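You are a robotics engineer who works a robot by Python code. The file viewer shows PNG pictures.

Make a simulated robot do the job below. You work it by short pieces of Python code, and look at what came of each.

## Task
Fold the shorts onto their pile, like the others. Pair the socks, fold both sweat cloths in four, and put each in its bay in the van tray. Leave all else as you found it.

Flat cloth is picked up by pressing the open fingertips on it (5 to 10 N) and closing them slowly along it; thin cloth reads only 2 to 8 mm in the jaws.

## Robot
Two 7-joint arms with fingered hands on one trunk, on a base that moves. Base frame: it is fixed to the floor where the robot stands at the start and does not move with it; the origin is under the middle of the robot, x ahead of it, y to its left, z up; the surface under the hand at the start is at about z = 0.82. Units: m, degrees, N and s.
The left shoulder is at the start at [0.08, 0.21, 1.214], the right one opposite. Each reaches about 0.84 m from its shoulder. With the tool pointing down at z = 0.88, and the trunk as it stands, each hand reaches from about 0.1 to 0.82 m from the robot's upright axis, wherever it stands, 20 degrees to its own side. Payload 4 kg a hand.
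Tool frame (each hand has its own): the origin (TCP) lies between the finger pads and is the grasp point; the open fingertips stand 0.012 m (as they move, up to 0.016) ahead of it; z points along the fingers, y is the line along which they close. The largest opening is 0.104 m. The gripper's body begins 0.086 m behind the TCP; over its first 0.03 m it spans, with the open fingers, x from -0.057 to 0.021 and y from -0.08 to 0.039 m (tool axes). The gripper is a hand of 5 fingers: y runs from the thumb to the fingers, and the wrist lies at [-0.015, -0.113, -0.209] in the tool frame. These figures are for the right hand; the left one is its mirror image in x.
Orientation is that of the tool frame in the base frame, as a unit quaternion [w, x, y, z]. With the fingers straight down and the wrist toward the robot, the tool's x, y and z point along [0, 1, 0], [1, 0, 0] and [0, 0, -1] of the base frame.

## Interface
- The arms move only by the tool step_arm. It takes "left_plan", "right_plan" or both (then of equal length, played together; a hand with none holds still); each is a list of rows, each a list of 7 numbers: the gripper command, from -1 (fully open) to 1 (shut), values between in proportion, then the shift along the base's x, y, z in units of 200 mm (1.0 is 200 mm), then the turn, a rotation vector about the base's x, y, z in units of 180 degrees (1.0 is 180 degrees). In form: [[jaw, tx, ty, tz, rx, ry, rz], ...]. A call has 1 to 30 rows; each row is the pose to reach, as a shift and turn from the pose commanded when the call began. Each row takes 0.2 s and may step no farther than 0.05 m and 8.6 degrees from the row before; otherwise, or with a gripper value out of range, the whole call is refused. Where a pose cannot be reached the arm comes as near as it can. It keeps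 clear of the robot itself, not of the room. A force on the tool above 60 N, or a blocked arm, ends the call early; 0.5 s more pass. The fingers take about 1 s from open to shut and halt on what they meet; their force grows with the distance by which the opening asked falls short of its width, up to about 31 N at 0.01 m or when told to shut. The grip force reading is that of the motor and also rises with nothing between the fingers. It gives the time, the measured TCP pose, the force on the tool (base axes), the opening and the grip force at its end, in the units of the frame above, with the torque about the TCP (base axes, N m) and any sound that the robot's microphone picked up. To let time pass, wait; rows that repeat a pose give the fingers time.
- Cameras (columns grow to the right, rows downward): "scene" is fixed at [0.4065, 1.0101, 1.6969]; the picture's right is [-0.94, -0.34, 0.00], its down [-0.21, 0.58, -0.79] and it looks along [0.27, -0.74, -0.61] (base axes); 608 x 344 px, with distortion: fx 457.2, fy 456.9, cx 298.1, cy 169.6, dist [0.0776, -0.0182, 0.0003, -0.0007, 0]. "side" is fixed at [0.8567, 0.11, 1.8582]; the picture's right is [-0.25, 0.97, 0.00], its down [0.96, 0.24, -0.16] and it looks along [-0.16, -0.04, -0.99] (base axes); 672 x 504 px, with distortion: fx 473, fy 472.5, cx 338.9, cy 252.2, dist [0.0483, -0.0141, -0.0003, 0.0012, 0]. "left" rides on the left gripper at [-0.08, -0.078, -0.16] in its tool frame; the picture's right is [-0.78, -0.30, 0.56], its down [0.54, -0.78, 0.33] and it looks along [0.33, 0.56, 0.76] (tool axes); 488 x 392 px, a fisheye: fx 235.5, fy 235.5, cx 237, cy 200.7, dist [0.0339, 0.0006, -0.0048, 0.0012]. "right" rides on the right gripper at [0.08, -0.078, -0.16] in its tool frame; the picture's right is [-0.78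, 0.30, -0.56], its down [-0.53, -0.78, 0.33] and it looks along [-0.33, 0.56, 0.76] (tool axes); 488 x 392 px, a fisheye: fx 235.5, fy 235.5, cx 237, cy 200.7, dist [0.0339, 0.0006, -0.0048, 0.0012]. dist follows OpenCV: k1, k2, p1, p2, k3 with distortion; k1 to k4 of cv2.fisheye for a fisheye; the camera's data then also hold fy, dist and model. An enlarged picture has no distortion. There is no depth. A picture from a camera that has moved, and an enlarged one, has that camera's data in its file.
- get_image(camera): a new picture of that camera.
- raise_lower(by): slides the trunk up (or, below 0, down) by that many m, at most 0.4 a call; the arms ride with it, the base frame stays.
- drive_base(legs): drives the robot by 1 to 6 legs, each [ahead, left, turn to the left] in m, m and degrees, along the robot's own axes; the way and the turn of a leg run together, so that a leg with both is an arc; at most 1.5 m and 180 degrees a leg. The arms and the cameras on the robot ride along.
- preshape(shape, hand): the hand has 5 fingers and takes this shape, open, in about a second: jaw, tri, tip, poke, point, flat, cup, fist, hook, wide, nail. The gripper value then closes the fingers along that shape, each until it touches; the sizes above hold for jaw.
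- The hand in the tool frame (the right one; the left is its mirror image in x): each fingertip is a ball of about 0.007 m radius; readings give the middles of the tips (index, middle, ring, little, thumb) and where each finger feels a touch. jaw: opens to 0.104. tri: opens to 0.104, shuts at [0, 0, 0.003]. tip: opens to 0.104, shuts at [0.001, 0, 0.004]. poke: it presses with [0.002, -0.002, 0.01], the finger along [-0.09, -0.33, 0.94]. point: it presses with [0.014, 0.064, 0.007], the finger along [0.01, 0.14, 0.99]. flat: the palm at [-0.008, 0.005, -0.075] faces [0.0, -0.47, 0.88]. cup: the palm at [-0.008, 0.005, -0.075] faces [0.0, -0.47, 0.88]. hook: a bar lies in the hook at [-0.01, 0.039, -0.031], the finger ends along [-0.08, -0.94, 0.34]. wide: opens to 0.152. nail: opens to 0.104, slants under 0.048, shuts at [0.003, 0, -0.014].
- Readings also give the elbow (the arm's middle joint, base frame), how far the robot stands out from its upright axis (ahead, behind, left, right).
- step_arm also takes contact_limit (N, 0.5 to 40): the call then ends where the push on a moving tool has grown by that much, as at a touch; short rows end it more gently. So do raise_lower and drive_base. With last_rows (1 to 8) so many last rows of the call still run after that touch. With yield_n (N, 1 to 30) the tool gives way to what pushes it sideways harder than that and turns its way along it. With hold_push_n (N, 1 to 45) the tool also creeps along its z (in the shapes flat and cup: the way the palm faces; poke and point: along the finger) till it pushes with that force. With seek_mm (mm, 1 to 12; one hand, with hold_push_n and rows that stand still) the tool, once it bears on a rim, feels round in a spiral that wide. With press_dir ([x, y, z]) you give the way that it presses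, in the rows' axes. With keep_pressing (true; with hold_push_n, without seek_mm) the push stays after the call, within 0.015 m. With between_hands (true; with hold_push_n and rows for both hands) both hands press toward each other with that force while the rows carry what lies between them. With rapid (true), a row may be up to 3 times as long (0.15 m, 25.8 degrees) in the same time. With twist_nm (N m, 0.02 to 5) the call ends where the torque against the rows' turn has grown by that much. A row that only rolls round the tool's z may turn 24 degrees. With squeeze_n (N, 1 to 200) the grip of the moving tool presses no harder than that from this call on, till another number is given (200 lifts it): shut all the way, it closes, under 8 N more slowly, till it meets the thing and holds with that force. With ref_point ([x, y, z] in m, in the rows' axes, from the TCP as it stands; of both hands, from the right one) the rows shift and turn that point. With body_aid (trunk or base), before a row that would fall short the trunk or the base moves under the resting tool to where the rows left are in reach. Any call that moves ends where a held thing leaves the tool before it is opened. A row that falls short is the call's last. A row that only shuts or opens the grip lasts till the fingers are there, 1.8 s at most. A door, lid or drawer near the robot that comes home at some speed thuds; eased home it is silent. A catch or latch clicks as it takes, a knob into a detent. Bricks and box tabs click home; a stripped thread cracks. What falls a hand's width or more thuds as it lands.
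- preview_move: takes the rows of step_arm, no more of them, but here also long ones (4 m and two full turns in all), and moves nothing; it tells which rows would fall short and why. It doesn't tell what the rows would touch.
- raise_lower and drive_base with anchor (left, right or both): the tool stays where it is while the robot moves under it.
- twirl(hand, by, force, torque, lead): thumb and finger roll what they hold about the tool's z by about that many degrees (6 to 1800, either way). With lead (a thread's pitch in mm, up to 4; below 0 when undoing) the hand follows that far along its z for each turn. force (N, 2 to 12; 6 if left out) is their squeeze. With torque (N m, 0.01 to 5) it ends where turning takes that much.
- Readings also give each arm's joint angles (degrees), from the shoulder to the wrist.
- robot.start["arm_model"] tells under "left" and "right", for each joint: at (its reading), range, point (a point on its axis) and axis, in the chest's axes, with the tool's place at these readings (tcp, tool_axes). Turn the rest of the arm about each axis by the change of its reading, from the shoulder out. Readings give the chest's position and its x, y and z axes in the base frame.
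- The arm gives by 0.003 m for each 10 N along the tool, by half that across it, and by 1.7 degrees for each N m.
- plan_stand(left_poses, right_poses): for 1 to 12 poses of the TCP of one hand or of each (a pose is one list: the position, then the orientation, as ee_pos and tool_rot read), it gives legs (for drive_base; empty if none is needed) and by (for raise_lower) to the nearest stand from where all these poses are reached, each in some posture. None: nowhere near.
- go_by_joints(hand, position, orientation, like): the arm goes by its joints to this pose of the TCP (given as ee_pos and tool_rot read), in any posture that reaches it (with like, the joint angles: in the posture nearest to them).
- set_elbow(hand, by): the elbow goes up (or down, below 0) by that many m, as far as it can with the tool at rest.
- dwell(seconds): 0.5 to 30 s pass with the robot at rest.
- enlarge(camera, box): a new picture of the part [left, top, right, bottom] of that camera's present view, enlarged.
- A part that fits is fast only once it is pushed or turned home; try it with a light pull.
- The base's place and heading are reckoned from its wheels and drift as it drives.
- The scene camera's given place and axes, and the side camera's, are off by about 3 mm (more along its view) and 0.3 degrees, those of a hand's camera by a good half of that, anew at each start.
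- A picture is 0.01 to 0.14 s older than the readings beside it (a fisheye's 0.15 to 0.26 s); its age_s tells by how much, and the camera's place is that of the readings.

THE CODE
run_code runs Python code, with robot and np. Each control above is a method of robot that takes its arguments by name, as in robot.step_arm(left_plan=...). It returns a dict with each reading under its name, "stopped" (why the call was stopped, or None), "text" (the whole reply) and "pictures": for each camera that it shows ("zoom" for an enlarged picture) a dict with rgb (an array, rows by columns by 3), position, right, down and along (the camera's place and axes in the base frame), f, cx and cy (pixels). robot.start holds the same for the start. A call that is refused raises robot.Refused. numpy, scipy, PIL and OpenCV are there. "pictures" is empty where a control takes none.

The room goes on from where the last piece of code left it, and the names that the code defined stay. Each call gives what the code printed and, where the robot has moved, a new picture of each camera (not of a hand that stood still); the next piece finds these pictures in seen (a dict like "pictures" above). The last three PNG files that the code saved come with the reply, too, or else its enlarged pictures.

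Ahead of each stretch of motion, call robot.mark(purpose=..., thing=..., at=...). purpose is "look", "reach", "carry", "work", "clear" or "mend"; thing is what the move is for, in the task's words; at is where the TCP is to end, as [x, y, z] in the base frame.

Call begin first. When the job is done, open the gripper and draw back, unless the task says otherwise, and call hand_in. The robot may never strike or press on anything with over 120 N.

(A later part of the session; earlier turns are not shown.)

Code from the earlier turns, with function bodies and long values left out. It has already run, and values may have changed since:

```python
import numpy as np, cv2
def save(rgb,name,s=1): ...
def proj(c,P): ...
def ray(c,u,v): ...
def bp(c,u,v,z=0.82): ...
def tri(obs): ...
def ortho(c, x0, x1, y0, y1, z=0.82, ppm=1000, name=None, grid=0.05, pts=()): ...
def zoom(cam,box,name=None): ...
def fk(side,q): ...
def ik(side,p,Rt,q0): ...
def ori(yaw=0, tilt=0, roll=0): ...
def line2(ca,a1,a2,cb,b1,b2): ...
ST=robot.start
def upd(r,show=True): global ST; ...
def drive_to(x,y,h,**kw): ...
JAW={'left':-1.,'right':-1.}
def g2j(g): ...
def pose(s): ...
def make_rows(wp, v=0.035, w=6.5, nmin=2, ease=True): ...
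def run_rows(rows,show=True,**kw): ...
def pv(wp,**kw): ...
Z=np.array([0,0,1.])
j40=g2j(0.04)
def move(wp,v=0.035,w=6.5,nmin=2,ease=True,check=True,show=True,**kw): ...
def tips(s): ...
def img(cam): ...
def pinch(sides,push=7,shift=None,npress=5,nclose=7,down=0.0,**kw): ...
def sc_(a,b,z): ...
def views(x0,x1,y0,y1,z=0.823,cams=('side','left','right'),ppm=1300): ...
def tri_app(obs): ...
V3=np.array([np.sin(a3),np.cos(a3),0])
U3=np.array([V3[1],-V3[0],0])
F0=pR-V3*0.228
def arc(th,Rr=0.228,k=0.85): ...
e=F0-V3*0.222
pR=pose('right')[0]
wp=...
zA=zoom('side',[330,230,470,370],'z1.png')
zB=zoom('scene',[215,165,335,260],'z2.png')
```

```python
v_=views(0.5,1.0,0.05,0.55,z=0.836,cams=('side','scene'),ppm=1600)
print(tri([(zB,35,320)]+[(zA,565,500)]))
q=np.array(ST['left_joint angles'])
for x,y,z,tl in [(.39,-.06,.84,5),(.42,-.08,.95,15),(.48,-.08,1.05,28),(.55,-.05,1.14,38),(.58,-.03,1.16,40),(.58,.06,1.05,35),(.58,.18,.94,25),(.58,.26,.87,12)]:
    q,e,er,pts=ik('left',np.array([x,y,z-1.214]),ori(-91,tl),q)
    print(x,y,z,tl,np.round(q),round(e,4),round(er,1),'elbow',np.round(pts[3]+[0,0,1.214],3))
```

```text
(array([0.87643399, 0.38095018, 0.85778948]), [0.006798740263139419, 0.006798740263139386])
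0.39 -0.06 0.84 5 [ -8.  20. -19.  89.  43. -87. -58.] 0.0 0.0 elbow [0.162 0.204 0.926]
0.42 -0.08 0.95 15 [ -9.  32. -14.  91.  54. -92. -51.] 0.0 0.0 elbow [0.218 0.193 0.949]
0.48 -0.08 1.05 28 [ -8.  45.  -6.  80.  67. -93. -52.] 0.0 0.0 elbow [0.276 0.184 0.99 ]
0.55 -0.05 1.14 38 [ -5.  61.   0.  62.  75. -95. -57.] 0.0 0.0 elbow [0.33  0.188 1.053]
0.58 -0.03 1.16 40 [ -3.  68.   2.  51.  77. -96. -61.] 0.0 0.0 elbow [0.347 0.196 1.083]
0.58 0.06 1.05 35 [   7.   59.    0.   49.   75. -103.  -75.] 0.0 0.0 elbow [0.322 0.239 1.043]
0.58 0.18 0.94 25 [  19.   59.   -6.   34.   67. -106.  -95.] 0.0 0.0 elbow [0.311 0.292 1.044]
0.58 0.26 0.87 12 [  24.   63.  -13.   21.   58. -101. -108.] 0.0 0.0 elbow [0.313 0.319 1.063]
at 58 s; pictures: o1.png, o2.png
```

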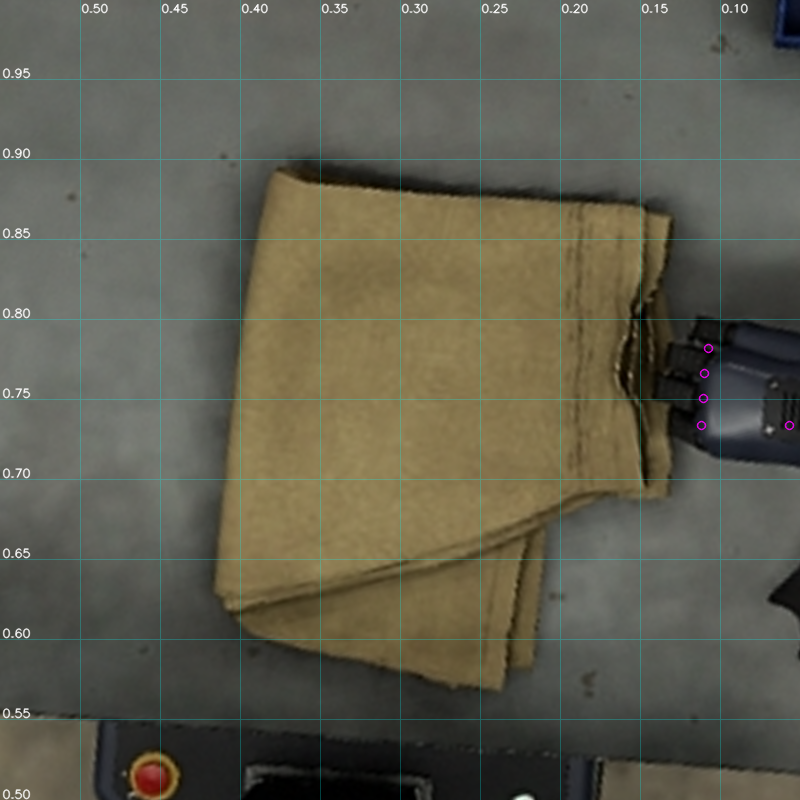

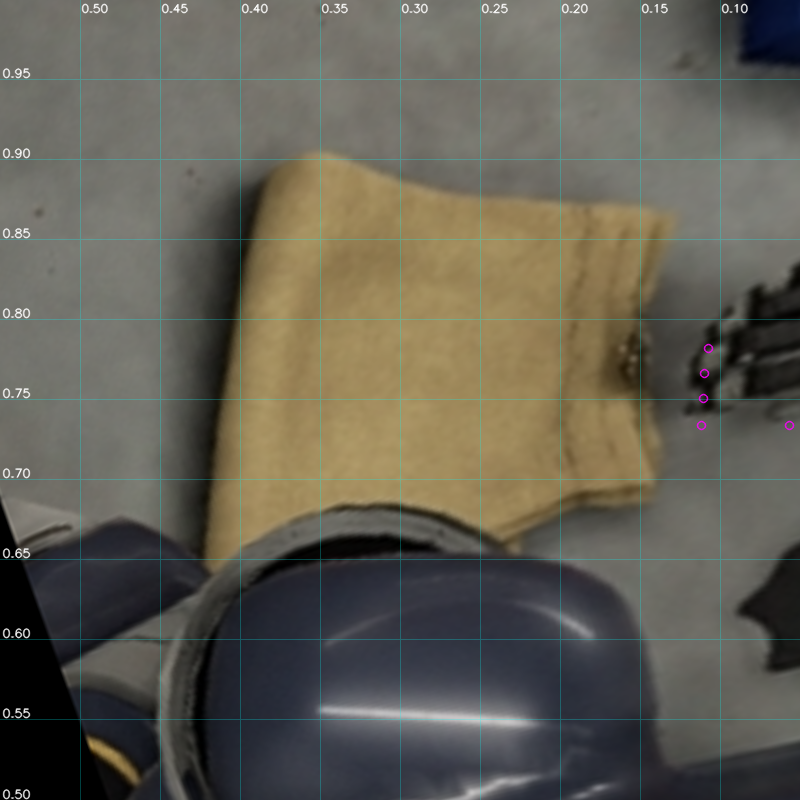

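```python
j60=g2j(0.06);gP=np.array([0.747,0.379,0.847]);pR=pose('right')[0]
robot.mark(purpose='reach',thing='shorts',at=gP.tolist())
wp={'left':[([0.82,0.56,0.96],ori(-75,9),j60),(gP+np.array([0.002,0.012,0.055]),ori(-96,9),j60),(gP,ori(-97,9),j60)],
    'right':[(pR+np.array([0.02,-0.005,0.08]),ori(65,8),j40),([0.82,0.10,0.99],ori(38,10),j40),([0.825,0.105,1.0],ori(35,10),j40)]}
r=move(wp,v=0.04)
print(np.round(tips('left'),3))
zB=zoom('left',[150,150,330,330],'z1.png');zC=zoom('right',[20,20,250,250],'z2.png')
```

```text
left [0.7482 0.3792 0.8469] F [-0.5, -0.8, 0.2] gap 0.0587 grip 0.0 elb [0.554 0.689 0.924] q [ 12.  20. -40.  93.  52. -83. -57.]
right [0.8255 0.1054 0.9993] F [0.4, -0.2, -0.5] gap 0.04 grip 0.0 elb [0.467 0.027 1.009] q [ 73.  50. -52.  98.  76. -86. -35.]
t 62.1 base [0.3734, 0.4621, -4.7] chest z 1.2131 stopped None
[[0.738 0.343 0.849]
 [0.754 0.341 0.849]
 [0.771 0.339 0.853]
 [0.787 0.338 0.865]
 [0.753 0.416 0.838]]
at 62 s; pictures: scene, right, left, side, z1.png, z2.png
```

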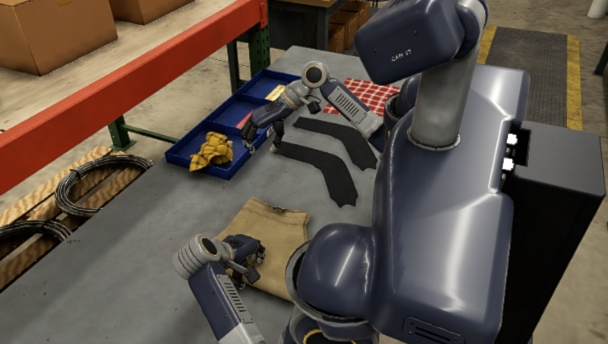

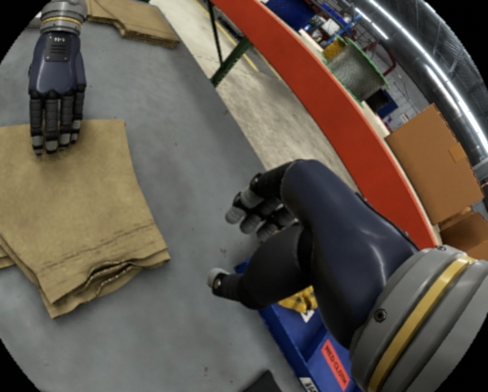

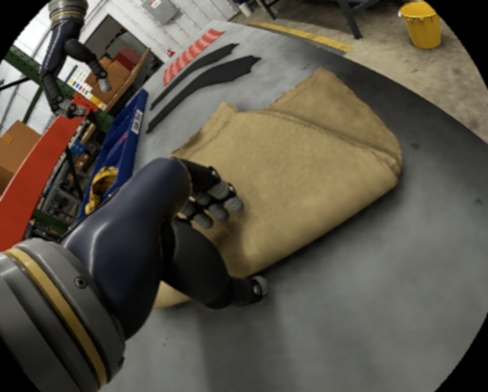

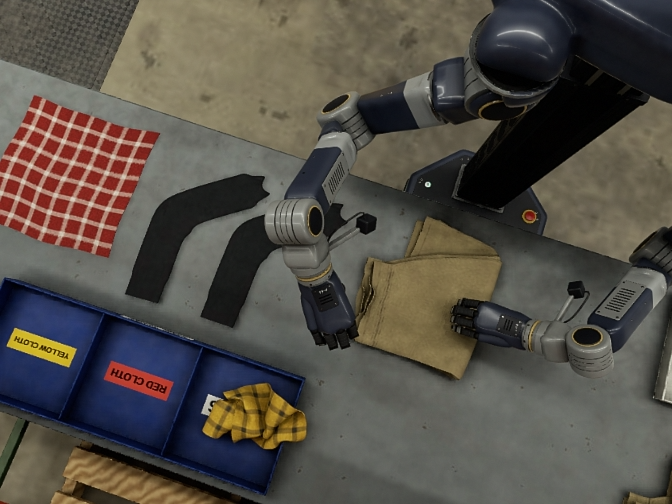

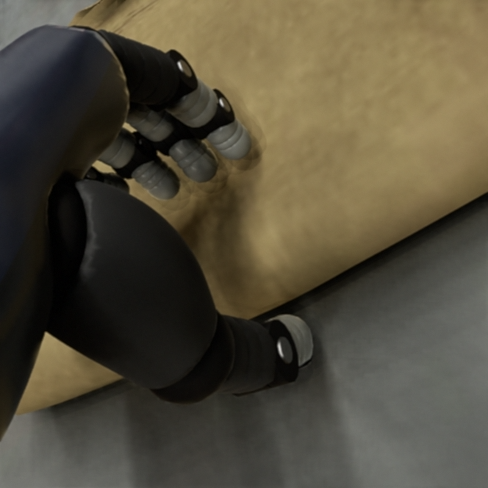

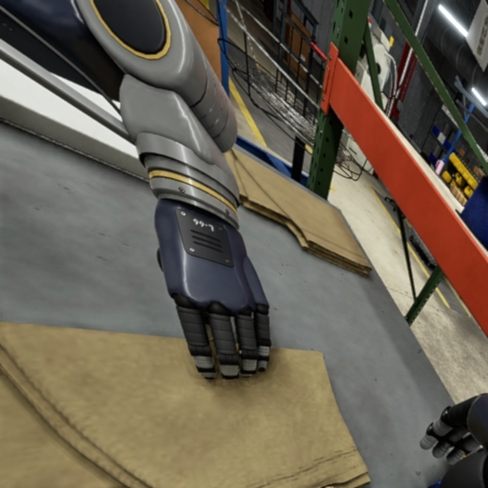

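```python
robot.mark(purpose='reach',thing='shorts',at=(gP-V3*0.025-Z*.012).tolist())
r=pinch(['left'],8,shift=-V3*0.025,down=0.008,npress=4,nclose=8)
print(np.round(tips('left'),3))
zB=zoom('left',[150,150,330,330],'z1.png');zC=zoom('right',[0,60,190,250],'z2.png')
```

```text
left [0.7449 0.3548 0.8382] F [0.5, 1.9, 7.0] gap 0.016 grip 31.1 elb [0.563 0.684 0.928] q [  8.  21. -41.  90.  52. -79. -56.]
right [0.8251 0.1056 0.9995] F [-0.3, -0.8, 0.2] gap 0.04 grip 0.1 elb [0.467 0.027 1.009] q [ 73.  50. -52.  97.  76. -86. -35.]
t 65.1 base [0.3734, 0.4621, -4.7] chest z 1.2132 stopped None
[[0.74  0.337 0.837]
 [0.754 0.338 0.838]
 [0.77  0.34  0.839]
 [0.786 0.34  0.852]
 [0.742 0.357 0.84 ]]
at 65 s; pictures: scene, left, side, z1.png, z2.png
```

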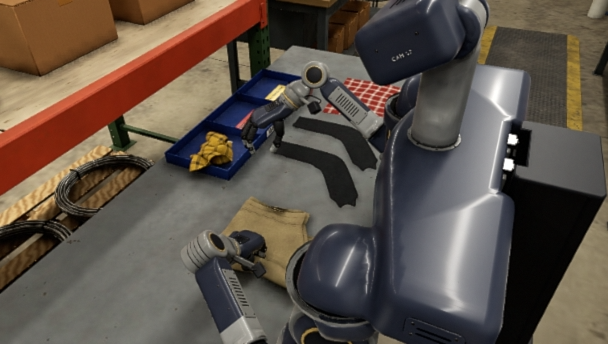

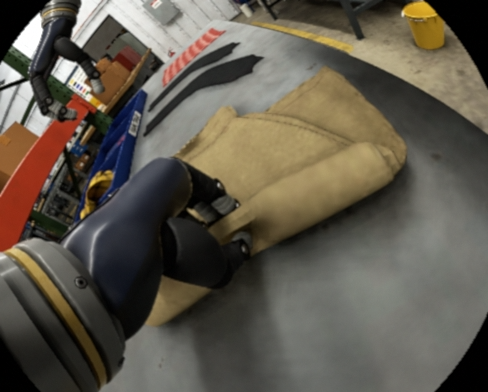

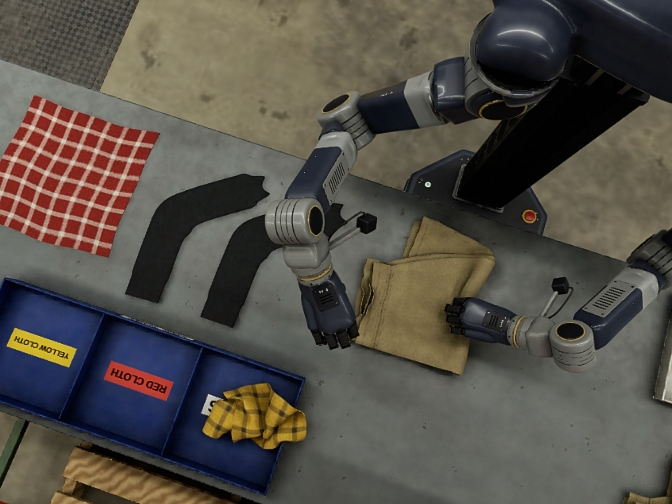

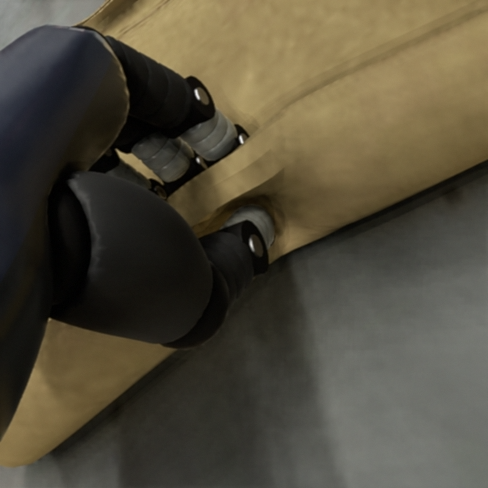

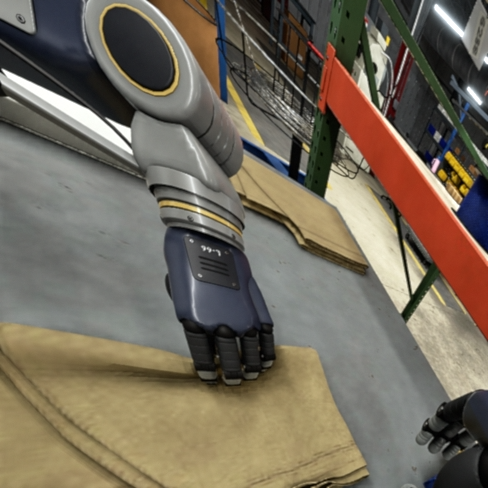

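```python
robot.mark(purpose='carry',thing='shorts',at=[0.78,0.345,1.03])
wp={'left':[([0.746,0.354,0.875],ori(-97,12),1),([0.755,0.347,0.96],ori(-96.5,22),1),([0.78,0.345,1.03],ori(-96,30),1)]}
r=move(wp,v=0.024)
zC=zoom('right',[0,0,220,260],'z2.png');zB=zoom('scene',[170,150,350,320],'z1.png')
```

```text
left [0.7821 0.3447 1.0274] F [0.8, 0.3, -2.4] gap 0.0087 grip 30.4 elb [0.631 0.682 0.957] q [  6.  36. -28.  96.  75. -83. -45.]
right [0.8255 0.1053 0.9992] F [0.6, 0.0, 0.4] gap 0.04 grip 0.2 elb [0.467 0.027 1.009] q [ 73.  50. -52.  98.  76. -86. -35.]
t 67.7 base [0.3734, 0.4621, -4.7] chest z 1.2135 stopped None
at 68 s; pictures: scene, left, side, z2.png, z1.png
```

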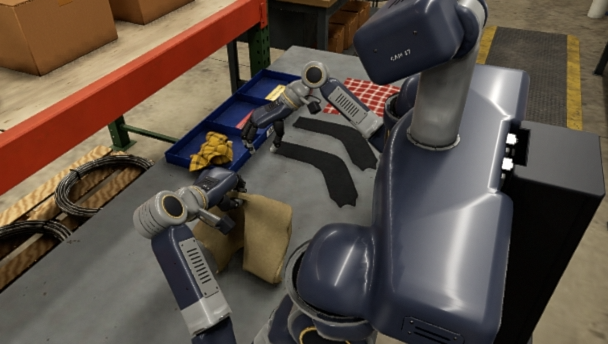

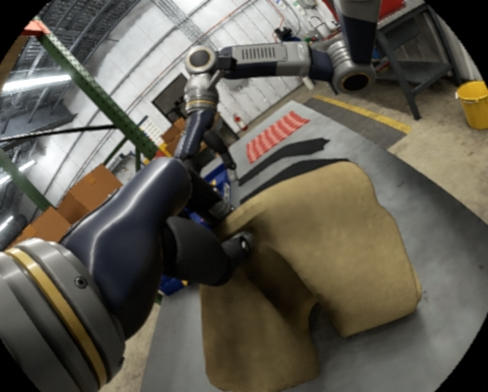

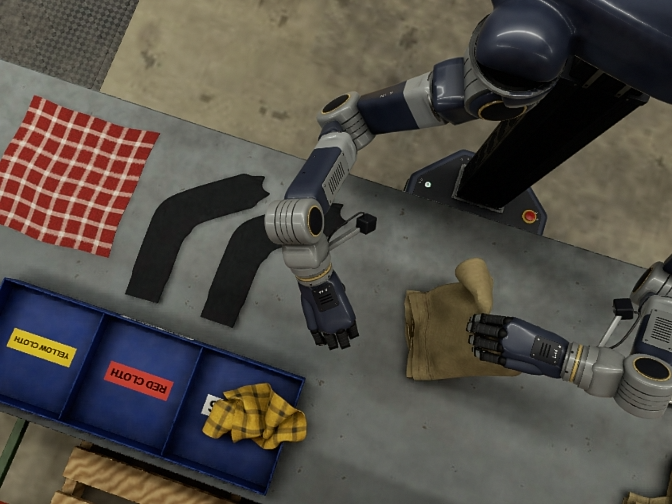

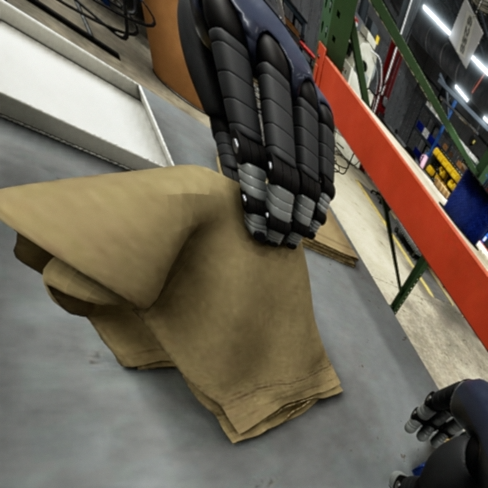

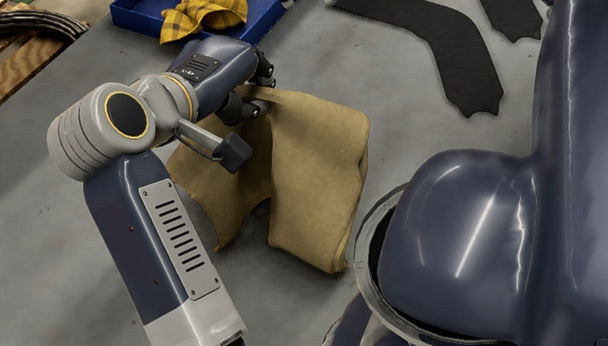

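```python
robot.mark(purpose='carry',thing='shorts',at=[1.087,0.52,1.045])
wp={'left':[([0.85,0.355,1.045],ori(-96,32),1),([0.955,0.385,1.048],ori(-95,32),1)]}
r=move(wp,v=0.028,show=False)
r=drive_to(0.505,0.59,-4.7)
zC=zoom('right',[0,0,300,300],'z2.png')
```

```text
left [1.0854 0.5129 1.0474] F [0.7, -0.7, -1.6] gap 0.0061 grip 31.1 elb [0.855 0.808 1.05 ] q [  6.  60. -21.  52.  86. -86. -68.]
right [0.9567 0.2342 0.9984] F [-0.5, 0.0, -0.1] gap 0.04 grip 0.0 elb [0.6   0.158 1.006] q [ 73.  50. -52.  98.  76. -86. -35.]
t 72.1 base [0.5049, 0.5936, -4.2] chest z 1.2142 stopped None
at 72 s; pictures: scene, right, left, side, z2.png
```

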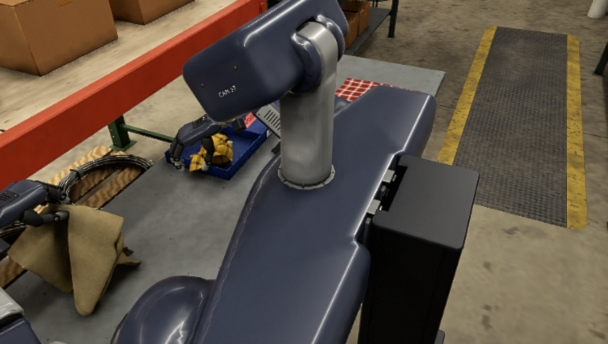

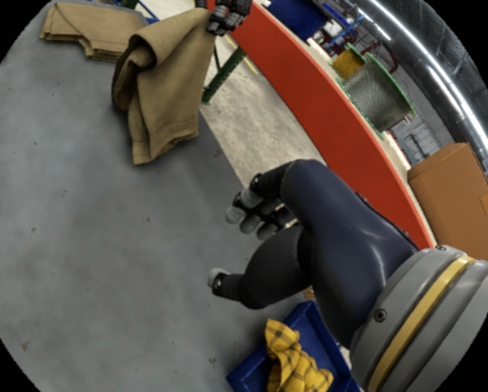

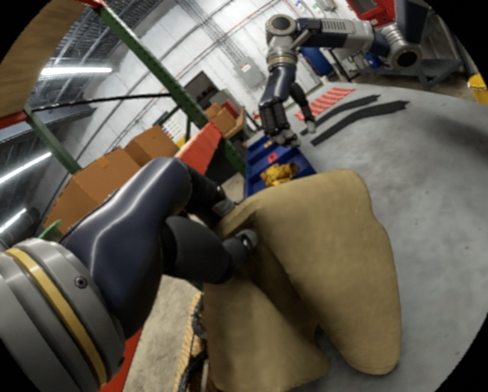

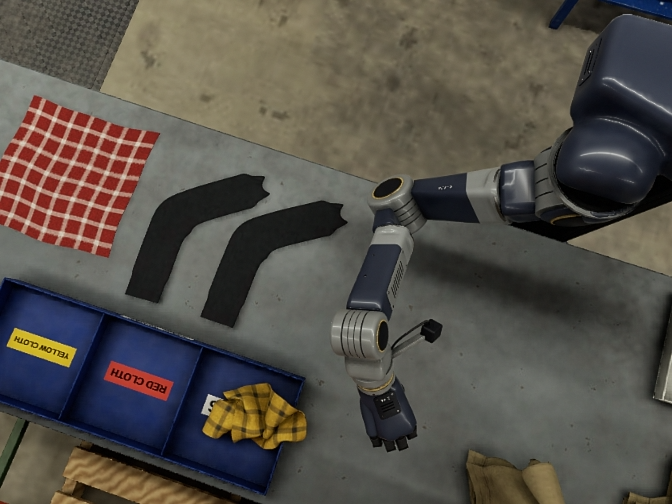

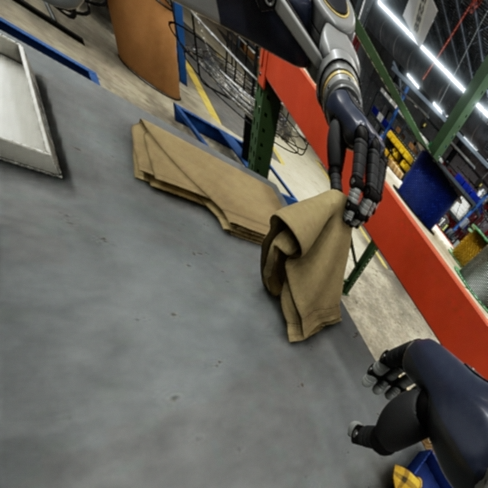

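```python
zA=zoom('right',[90,0,260,170],'z1.png');zB=zoom('scene',[0,180,200,330],'z2.png');zC=zoom('left',[180,150,420,392],'z3.png')
```

```text
at 75 s; pictures: z1.png, z2.png, z3.png
```

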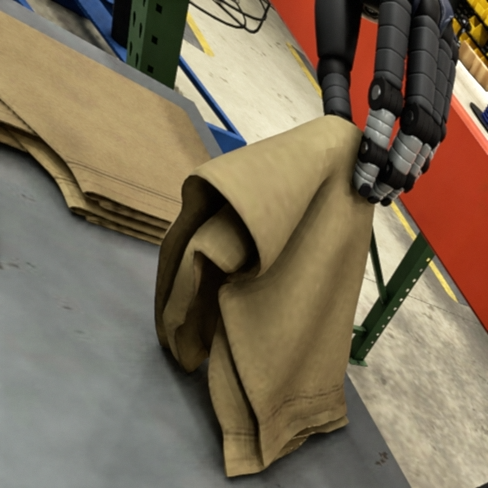

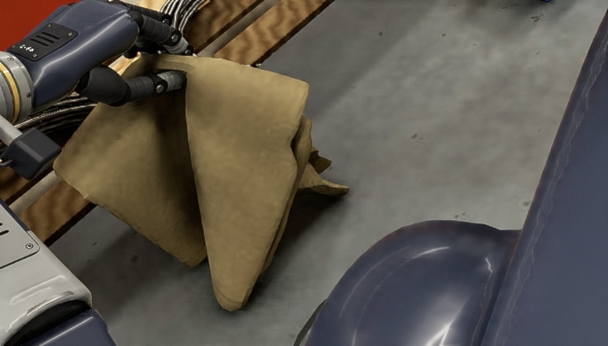

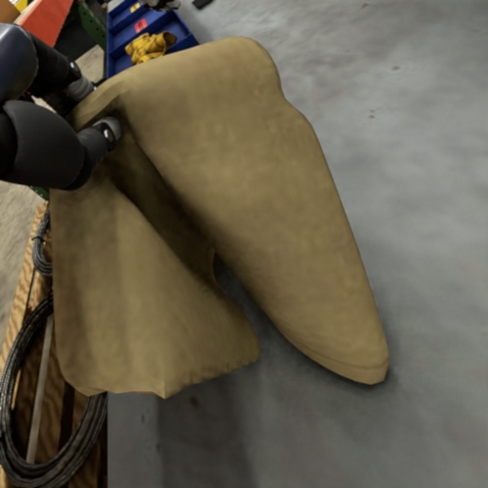

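```python
robot.mark(purpose='carry',thing='shorts',at=[1.09,0.69,0.875])
wp={'left':[([1.087,0.57,1.015],ori(-95,32),1),([1.089,0.64,0.945],ori(-95,30),1),([1.09,0.69,0.875],ori(-95,26),1)]}
r=move(wp,v=0.024)
zA=zoom('right',[60,0,240,180],'z1.png');zB=zoom('scene',[0,200,200,344],'z2.png')
```

```text
left [1.0882 0.6919 0.8747] F [-0.5, -0.1, -0.2] gap 0.0062 grip 30.8 elb [0.818 0.862 1.015] q [ 21.  53. -22.  35.  79. -96. -98.]
right [0.9566 0.2345 0.9982] F [0.1, -0.1, 0.6] gap 0.04 grip 0.0 elb [0.6   0.158 1.006] q [ 73.  50. -52.  98.  76. -86. -35.]
t 78.1 base [0.5048, 0.5936, -4.3] chest z 1.213 stopped None
at 78 s; pictures: scene, left, side, z1.png, z2.png
```

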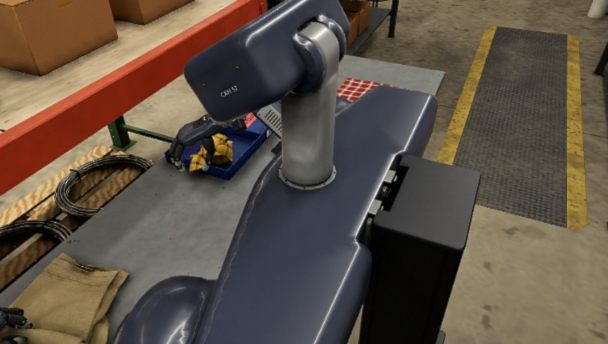

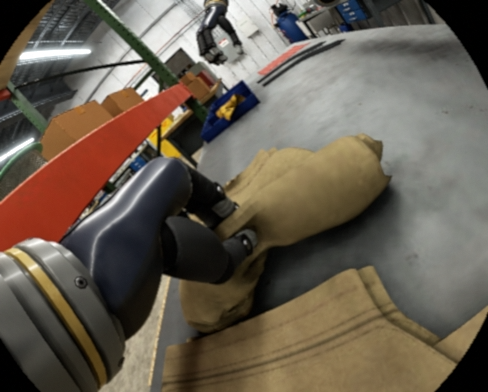

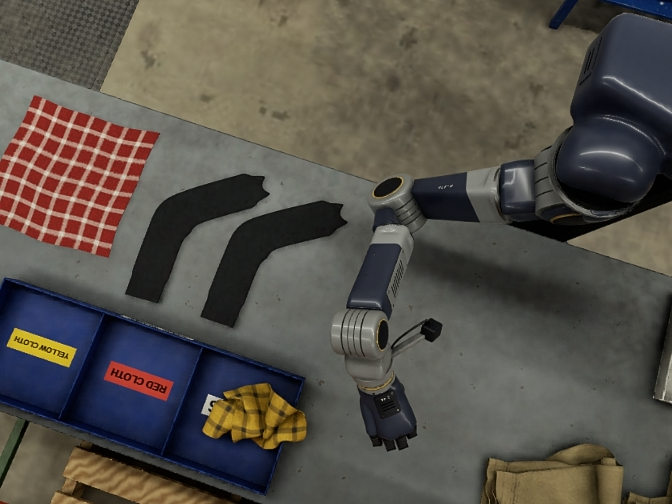

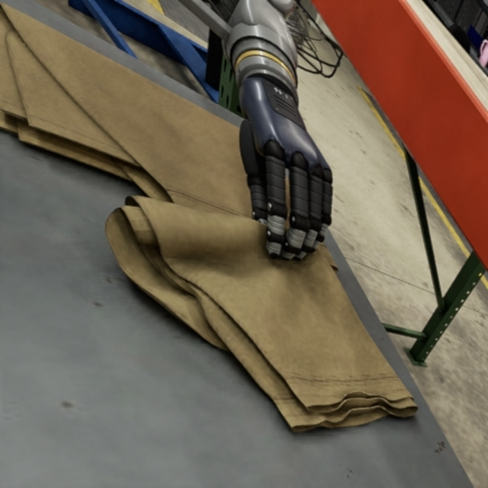

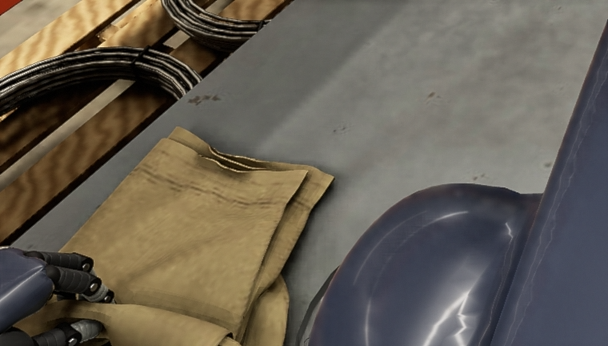

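```python
zA=zoom('left',[150,220,310,370],'z1.png');zB=zoom('left',[220,110,420,290],'z2.png');zC=zoom('side',[470,420,640,504],'z3.png')
print(zA['position'],bp(img('left'),215,330,0.825),bp(img('left'),185,300,0.83),bp(img('left'),255,300,0.825))
```

```text
[1.0234 0.8369 0.9856] [1.16863232 0.71861123 0.825     ] [1.21196872 0.66237815 0.83      ] [1.11754373 0.70760133 0.825     ]
at 78 s; pictures: z1.png, z2.png, z3.png
```

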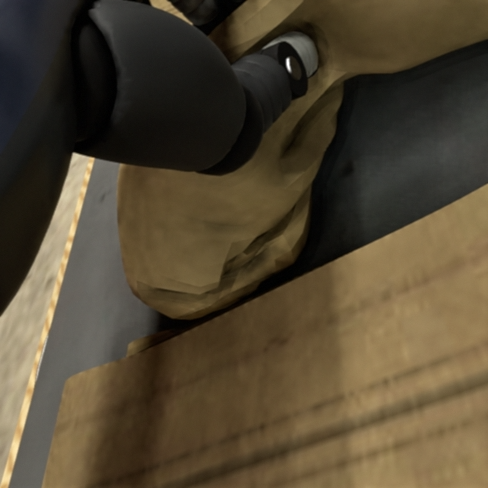

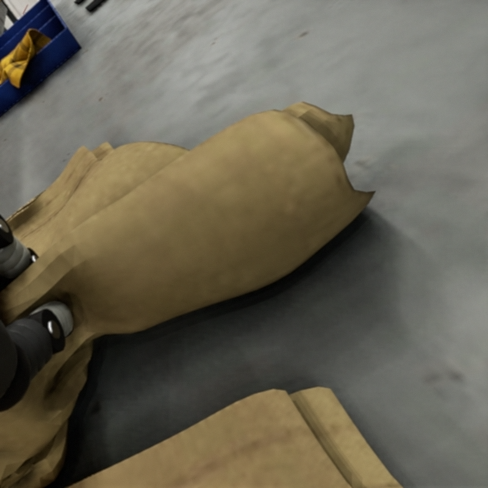

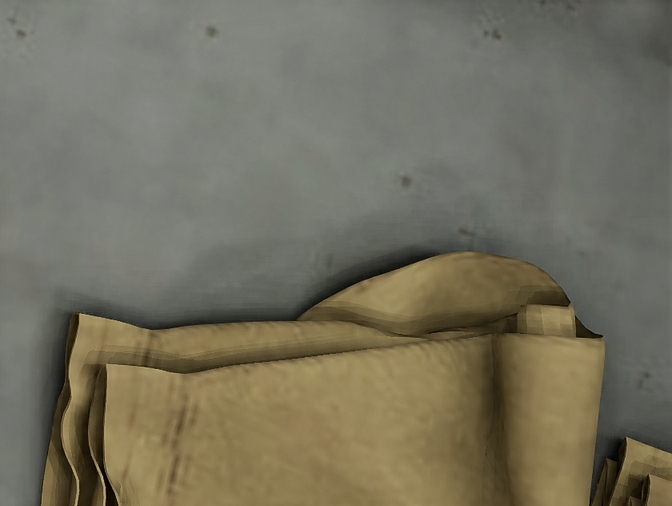

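```python
zR=zoom('right',[80,40,180,140],'z1.png')
print('spike',tri([(zB,375,192),(zC,603,337)]))
for z in (0.85,0.86,0.87,0.88):
    print(z,[np.round(bp(zC,u,v,z),3) for u,v in [(497,335),(603,340),(595,470),(500,450),(520,305),(570,303)]])
print('leg edge',[np.round(bp(zC,u,v,0.83),3) for u,v in [(300,316),(470,252),(78,314),(107,365)]])
v_=views(0.85,1.3,0.35,0.85,z=0.85,cams=('left','right'),ppm=1600)
```

```text
spike (array([0.96854483, 0.71104333, 0.86119223]), [0.003931928213996474, 0.003931928213996606])
0.85 [array([0.986, 0.665, 0.85 ]), array([0.975, 0.716, 0.85 ]), array([1.036, 0.722, 0.85 ]), array([1.038, 0.675, 0.85 ]), array([0.969, 0.674, 0.85 ]), array([0.962, 0.698, 0.85 ])]
0.86 [array([0.984, 0.66 , 0.86 ]), array([0.974, 0.71 , 0.86 ]), array([1.034, 0.716, 0.86 ]), array([1.036, 0.67 , 0.86 ]), array([0.968, 0.668, 0.86 ]), array([0.961, 0.692, 0.86 ])]
0.87 [array([0.983, 0.654, 0.87 ]), array([0.973, 0.704, 0.87 ]), array([1.032, 0.71 , 0.87 ]), array([1.034, 0.664, 0.87 ]), array([0.967, 0.663, 0.87 ]), array([0.96 , 0.686, 0.87 ])]
0.88 [array([0.982, 0.649, 0.88 ]), array([0.971, 0.698, 0.88 ]), array([1.03 , 0.704, 0.88 ]), array([1.033, 0.658, 0.88 ]), array([0.965, 0.657, 0.88 ]), array([0.959, 0.68 , 0.88 ])]
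leg edge [array([1.004, 0.578, 0.83 ]), array([0.952, 0.656, 0.83 ]), array([1.03 , 0.469, 0.83 ]), array([1.051, 0.488, 0.83 ])]
at 78 s; pictures: z1.png, o1.png, o2.png
```

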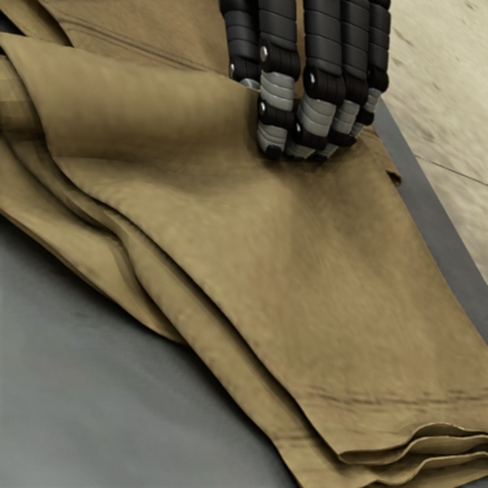

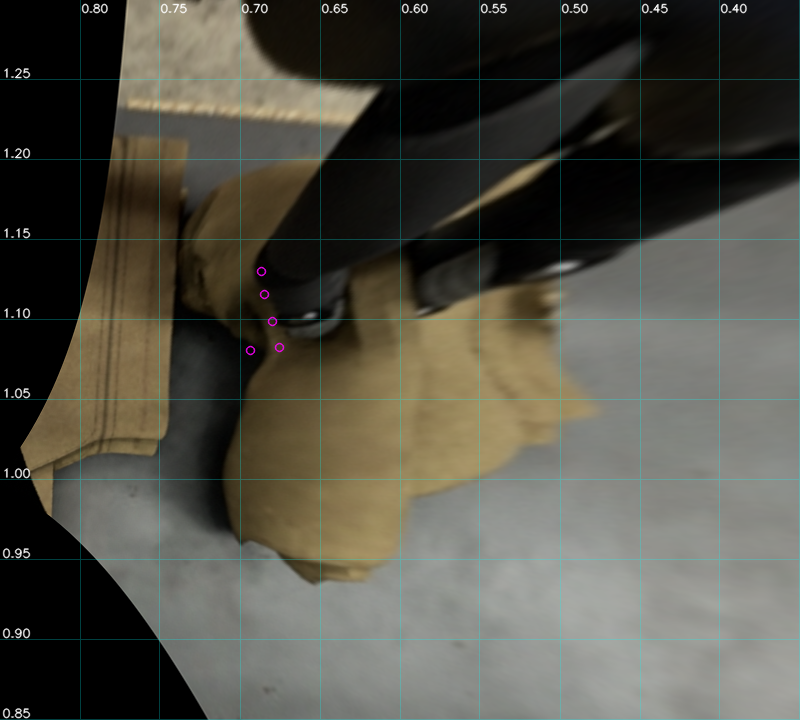

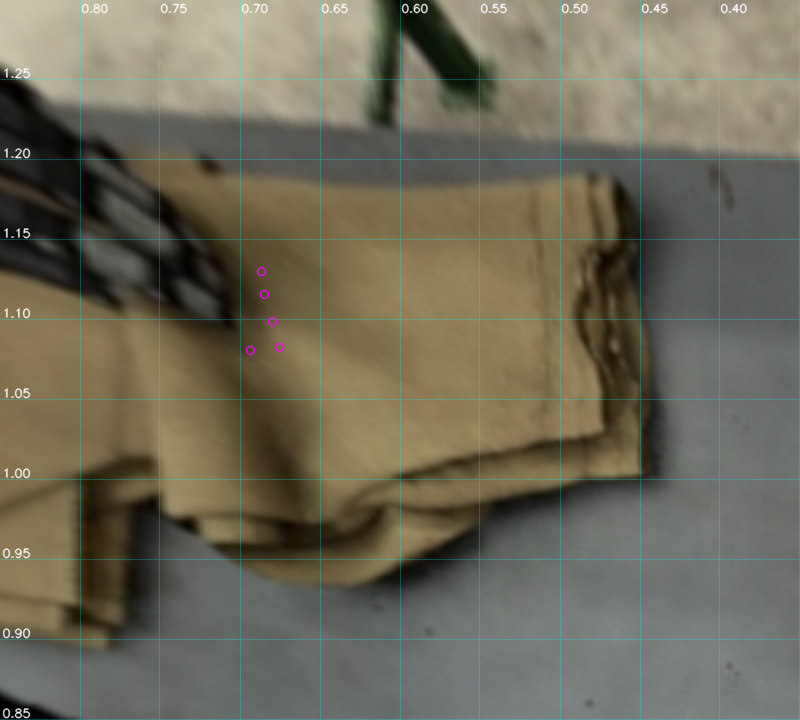

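```python
j75=g2j(0.072);gN=np.array([1.001,0.683,0.851])
robot.mark(purpose='mend',thing='shorts',at=gN.tolist())
wp={'right':[([0.97,0.52,0.97],ori(70,3,-10),j75),(gN+np.array([-0.012,-0.006,0.06]),ori(85,0,-16),j75),(gN,None,j75)]}
pv(wp)
r=move(wp,v=0.035)
print(np.round(tips('right'),3))
zA=zoom('left',[220,110,420,310],'z1.png');zB=zoom('right',[140,140,320,320],'z2.png')
```

```text
17 rows
{'stopped': None, 'text': 'every row is in reach\nright fingertips at the last pose, as now bent (base frame): [[0.999, 0.709, 0.846], [1.015, 0.708, 0.851], [1.03, 0.707, 0.859], [1.042, 0.707, 0.875], [1.0, 0.654, 0.848]]', 'every row is in reach': '', 'right fingertips at the last pose, as now bent (base frame)': [[0.999, 0.709, 0.846], [1.015, 0.708, 0.851], [1.03, 0.707, 0.859], [1.042, 0.707, 0.875], [1.0, 0.654, 0.848]]}
left [1.0897 0.6926 0.8751] F [0.2, 0.3, -0.6] gap 0.0062 grip 31.2 elb [0.818 0.862 1.015] q [ 21.  53. -22.  35.  79. -96. -98.]
right [1.0014 0.6818 0.8534] F [-0.7, -0.5, 1.3] gap 0.071 grip 0.0 elb [0.792 0.317 1.024] q [  6.  52. -72.  75.  56. -55. -36.]
t 82.7 base [0.5048, 0.5936, -4.3] chest z 1.213 stopped None
[[1.001 0.725 0.848]
 [1.017 0.724 0.853]
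 [1.032 0.723 0.861]
 [1.043 0.724 0.878]
 [0.998 0.638 0.851]]
at 83 s; pictures: scene, right, side, z1.png, z2.png
```

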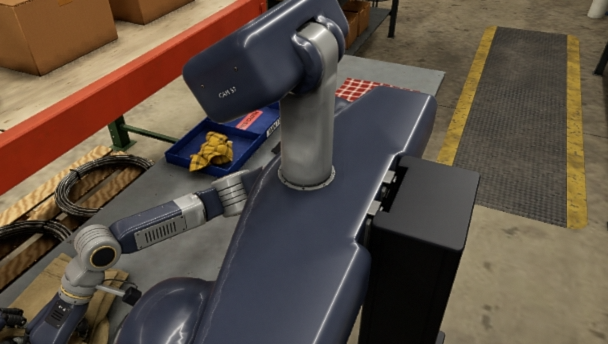

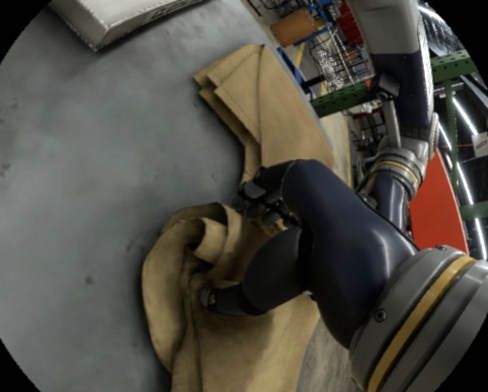

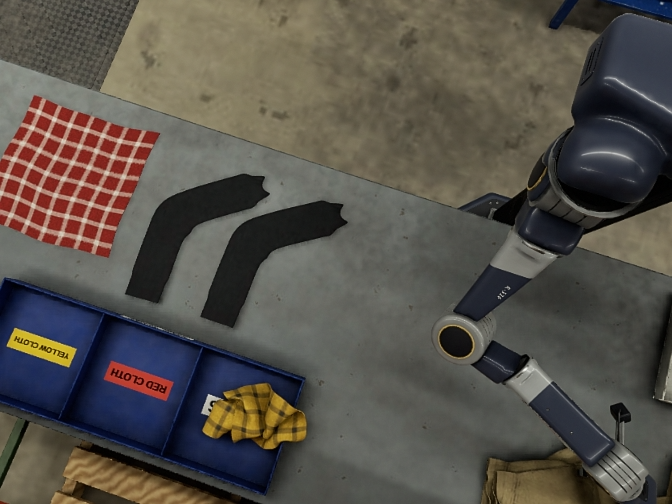

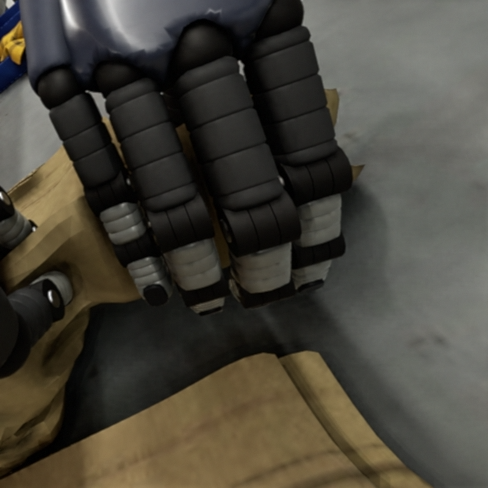

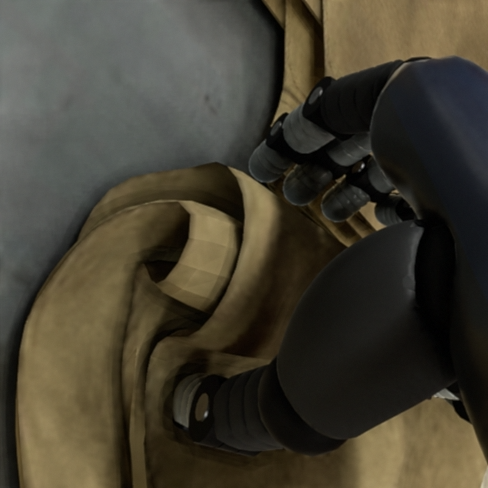

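```python
j0=JAW['right'];n=7
rows={'right_plan':[[j0+(1-j0)*min(1,(i+1)/n),0,0,-0.007*min(1,(i+1)/3)/0.2,0,0,0] for i in range(n+1)]}
r=run_rows(rows)
print(np.round(tips('right'),3))
zA=zoom('left',[170,110,420,360],'z1.png');zB=zoom('right',[140,140,320,320],'z2.png')
```

```text
left [1.0896 0.6926 0.875 ] F [0.0, 0.4, 0.3] gap 0.0062 grip 30.2 elb [0.818 0.862 1.015] q [ 21.  53. -22.  35.  79. -96. -98.]
right [1.0009 0.6811 0.8439] F [0.5, 0.3, 0.9] gap 0.012 grip 31.1 elb [0.789 0.316 1.02 ] q [  6.  52. -72.  74.  55. -54. -37.]
t 85.6 base [0.5048, 0.5936, -4.3] chest z 1.213 stopped None
[[1.    0.695 0.84 ]
 [1.013 0.692 0.843]
 [1.028 0.688 0.852]
 [1.04  0.689 0.867]
 [0.999 0.678 0.845]]
at 86 s; pictures: scene, right, side, z1.png, z2.png
```

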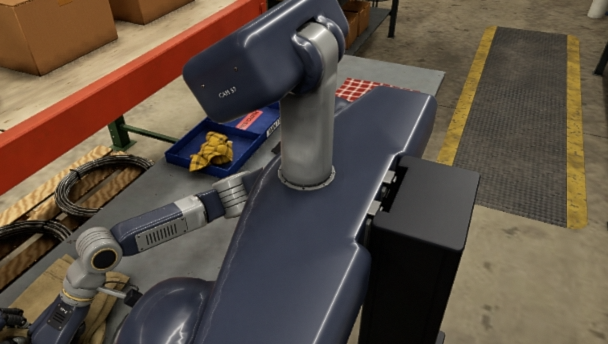

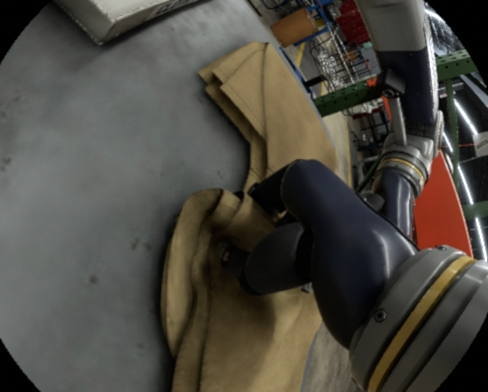

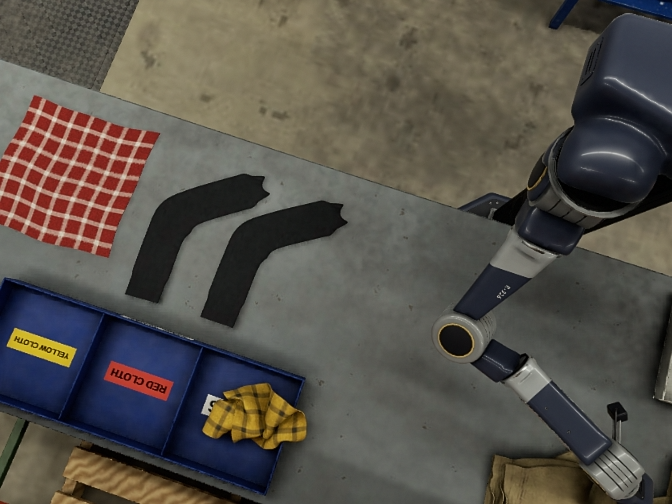

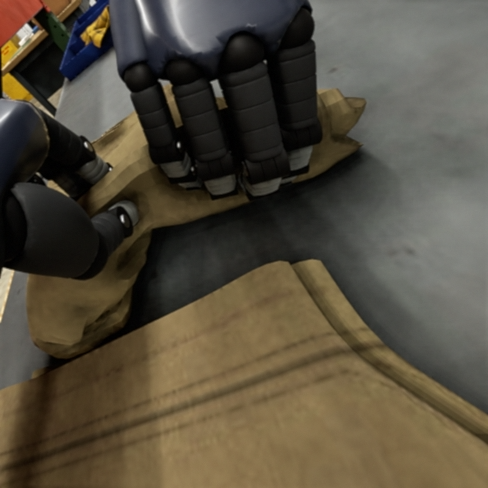

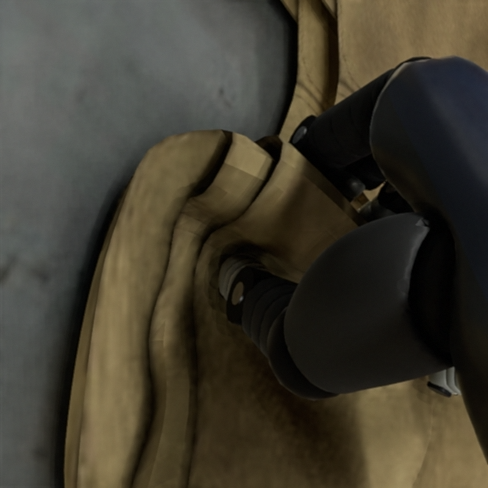

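```python
pL,pR=pose('left')[0],pose('right')[0];d=np.array([-0.045,-0.055,0])
robot.mark(purpose='mend',thing='shorts',at=(pL+d).tolist())
wp={'left':[(pL+d+Z*-0.008,ori(-95,18),1)],'right':[(pR+d+Z*0.012,None,1)]}
r=move(wp,v=0.018)
v_=views(0.85,1.3,0.35,0.85,z=0.835,cams=('left','scene'),ppm=1600)
zA=zoom('left',[130,190,330,390],'z1.png')
```

```text
left [1.0465 0.6363 0.8667] F [-0.3, -0.2, 0.3] gap 0.0062 grip 30.4 elb [0.78  0.856 0.982] q [ 20.  42. -28.  58.  74. -91. -83.]
right [0.9559 0.6255 0.8566] F [0.9, 0.9, -1.5] gap 0.0037 grip 30.9 elb [0.747 0.264 1.001] q [ 22.  46. -78.  91.  52. -60. -36.]
t 87.9 base [0.5048, 0.5936, -4.3] chest z 1.2125 stopped None
at 88 s; pictures: scene, right, left, side, o1.png, o2.png, z1.png
```

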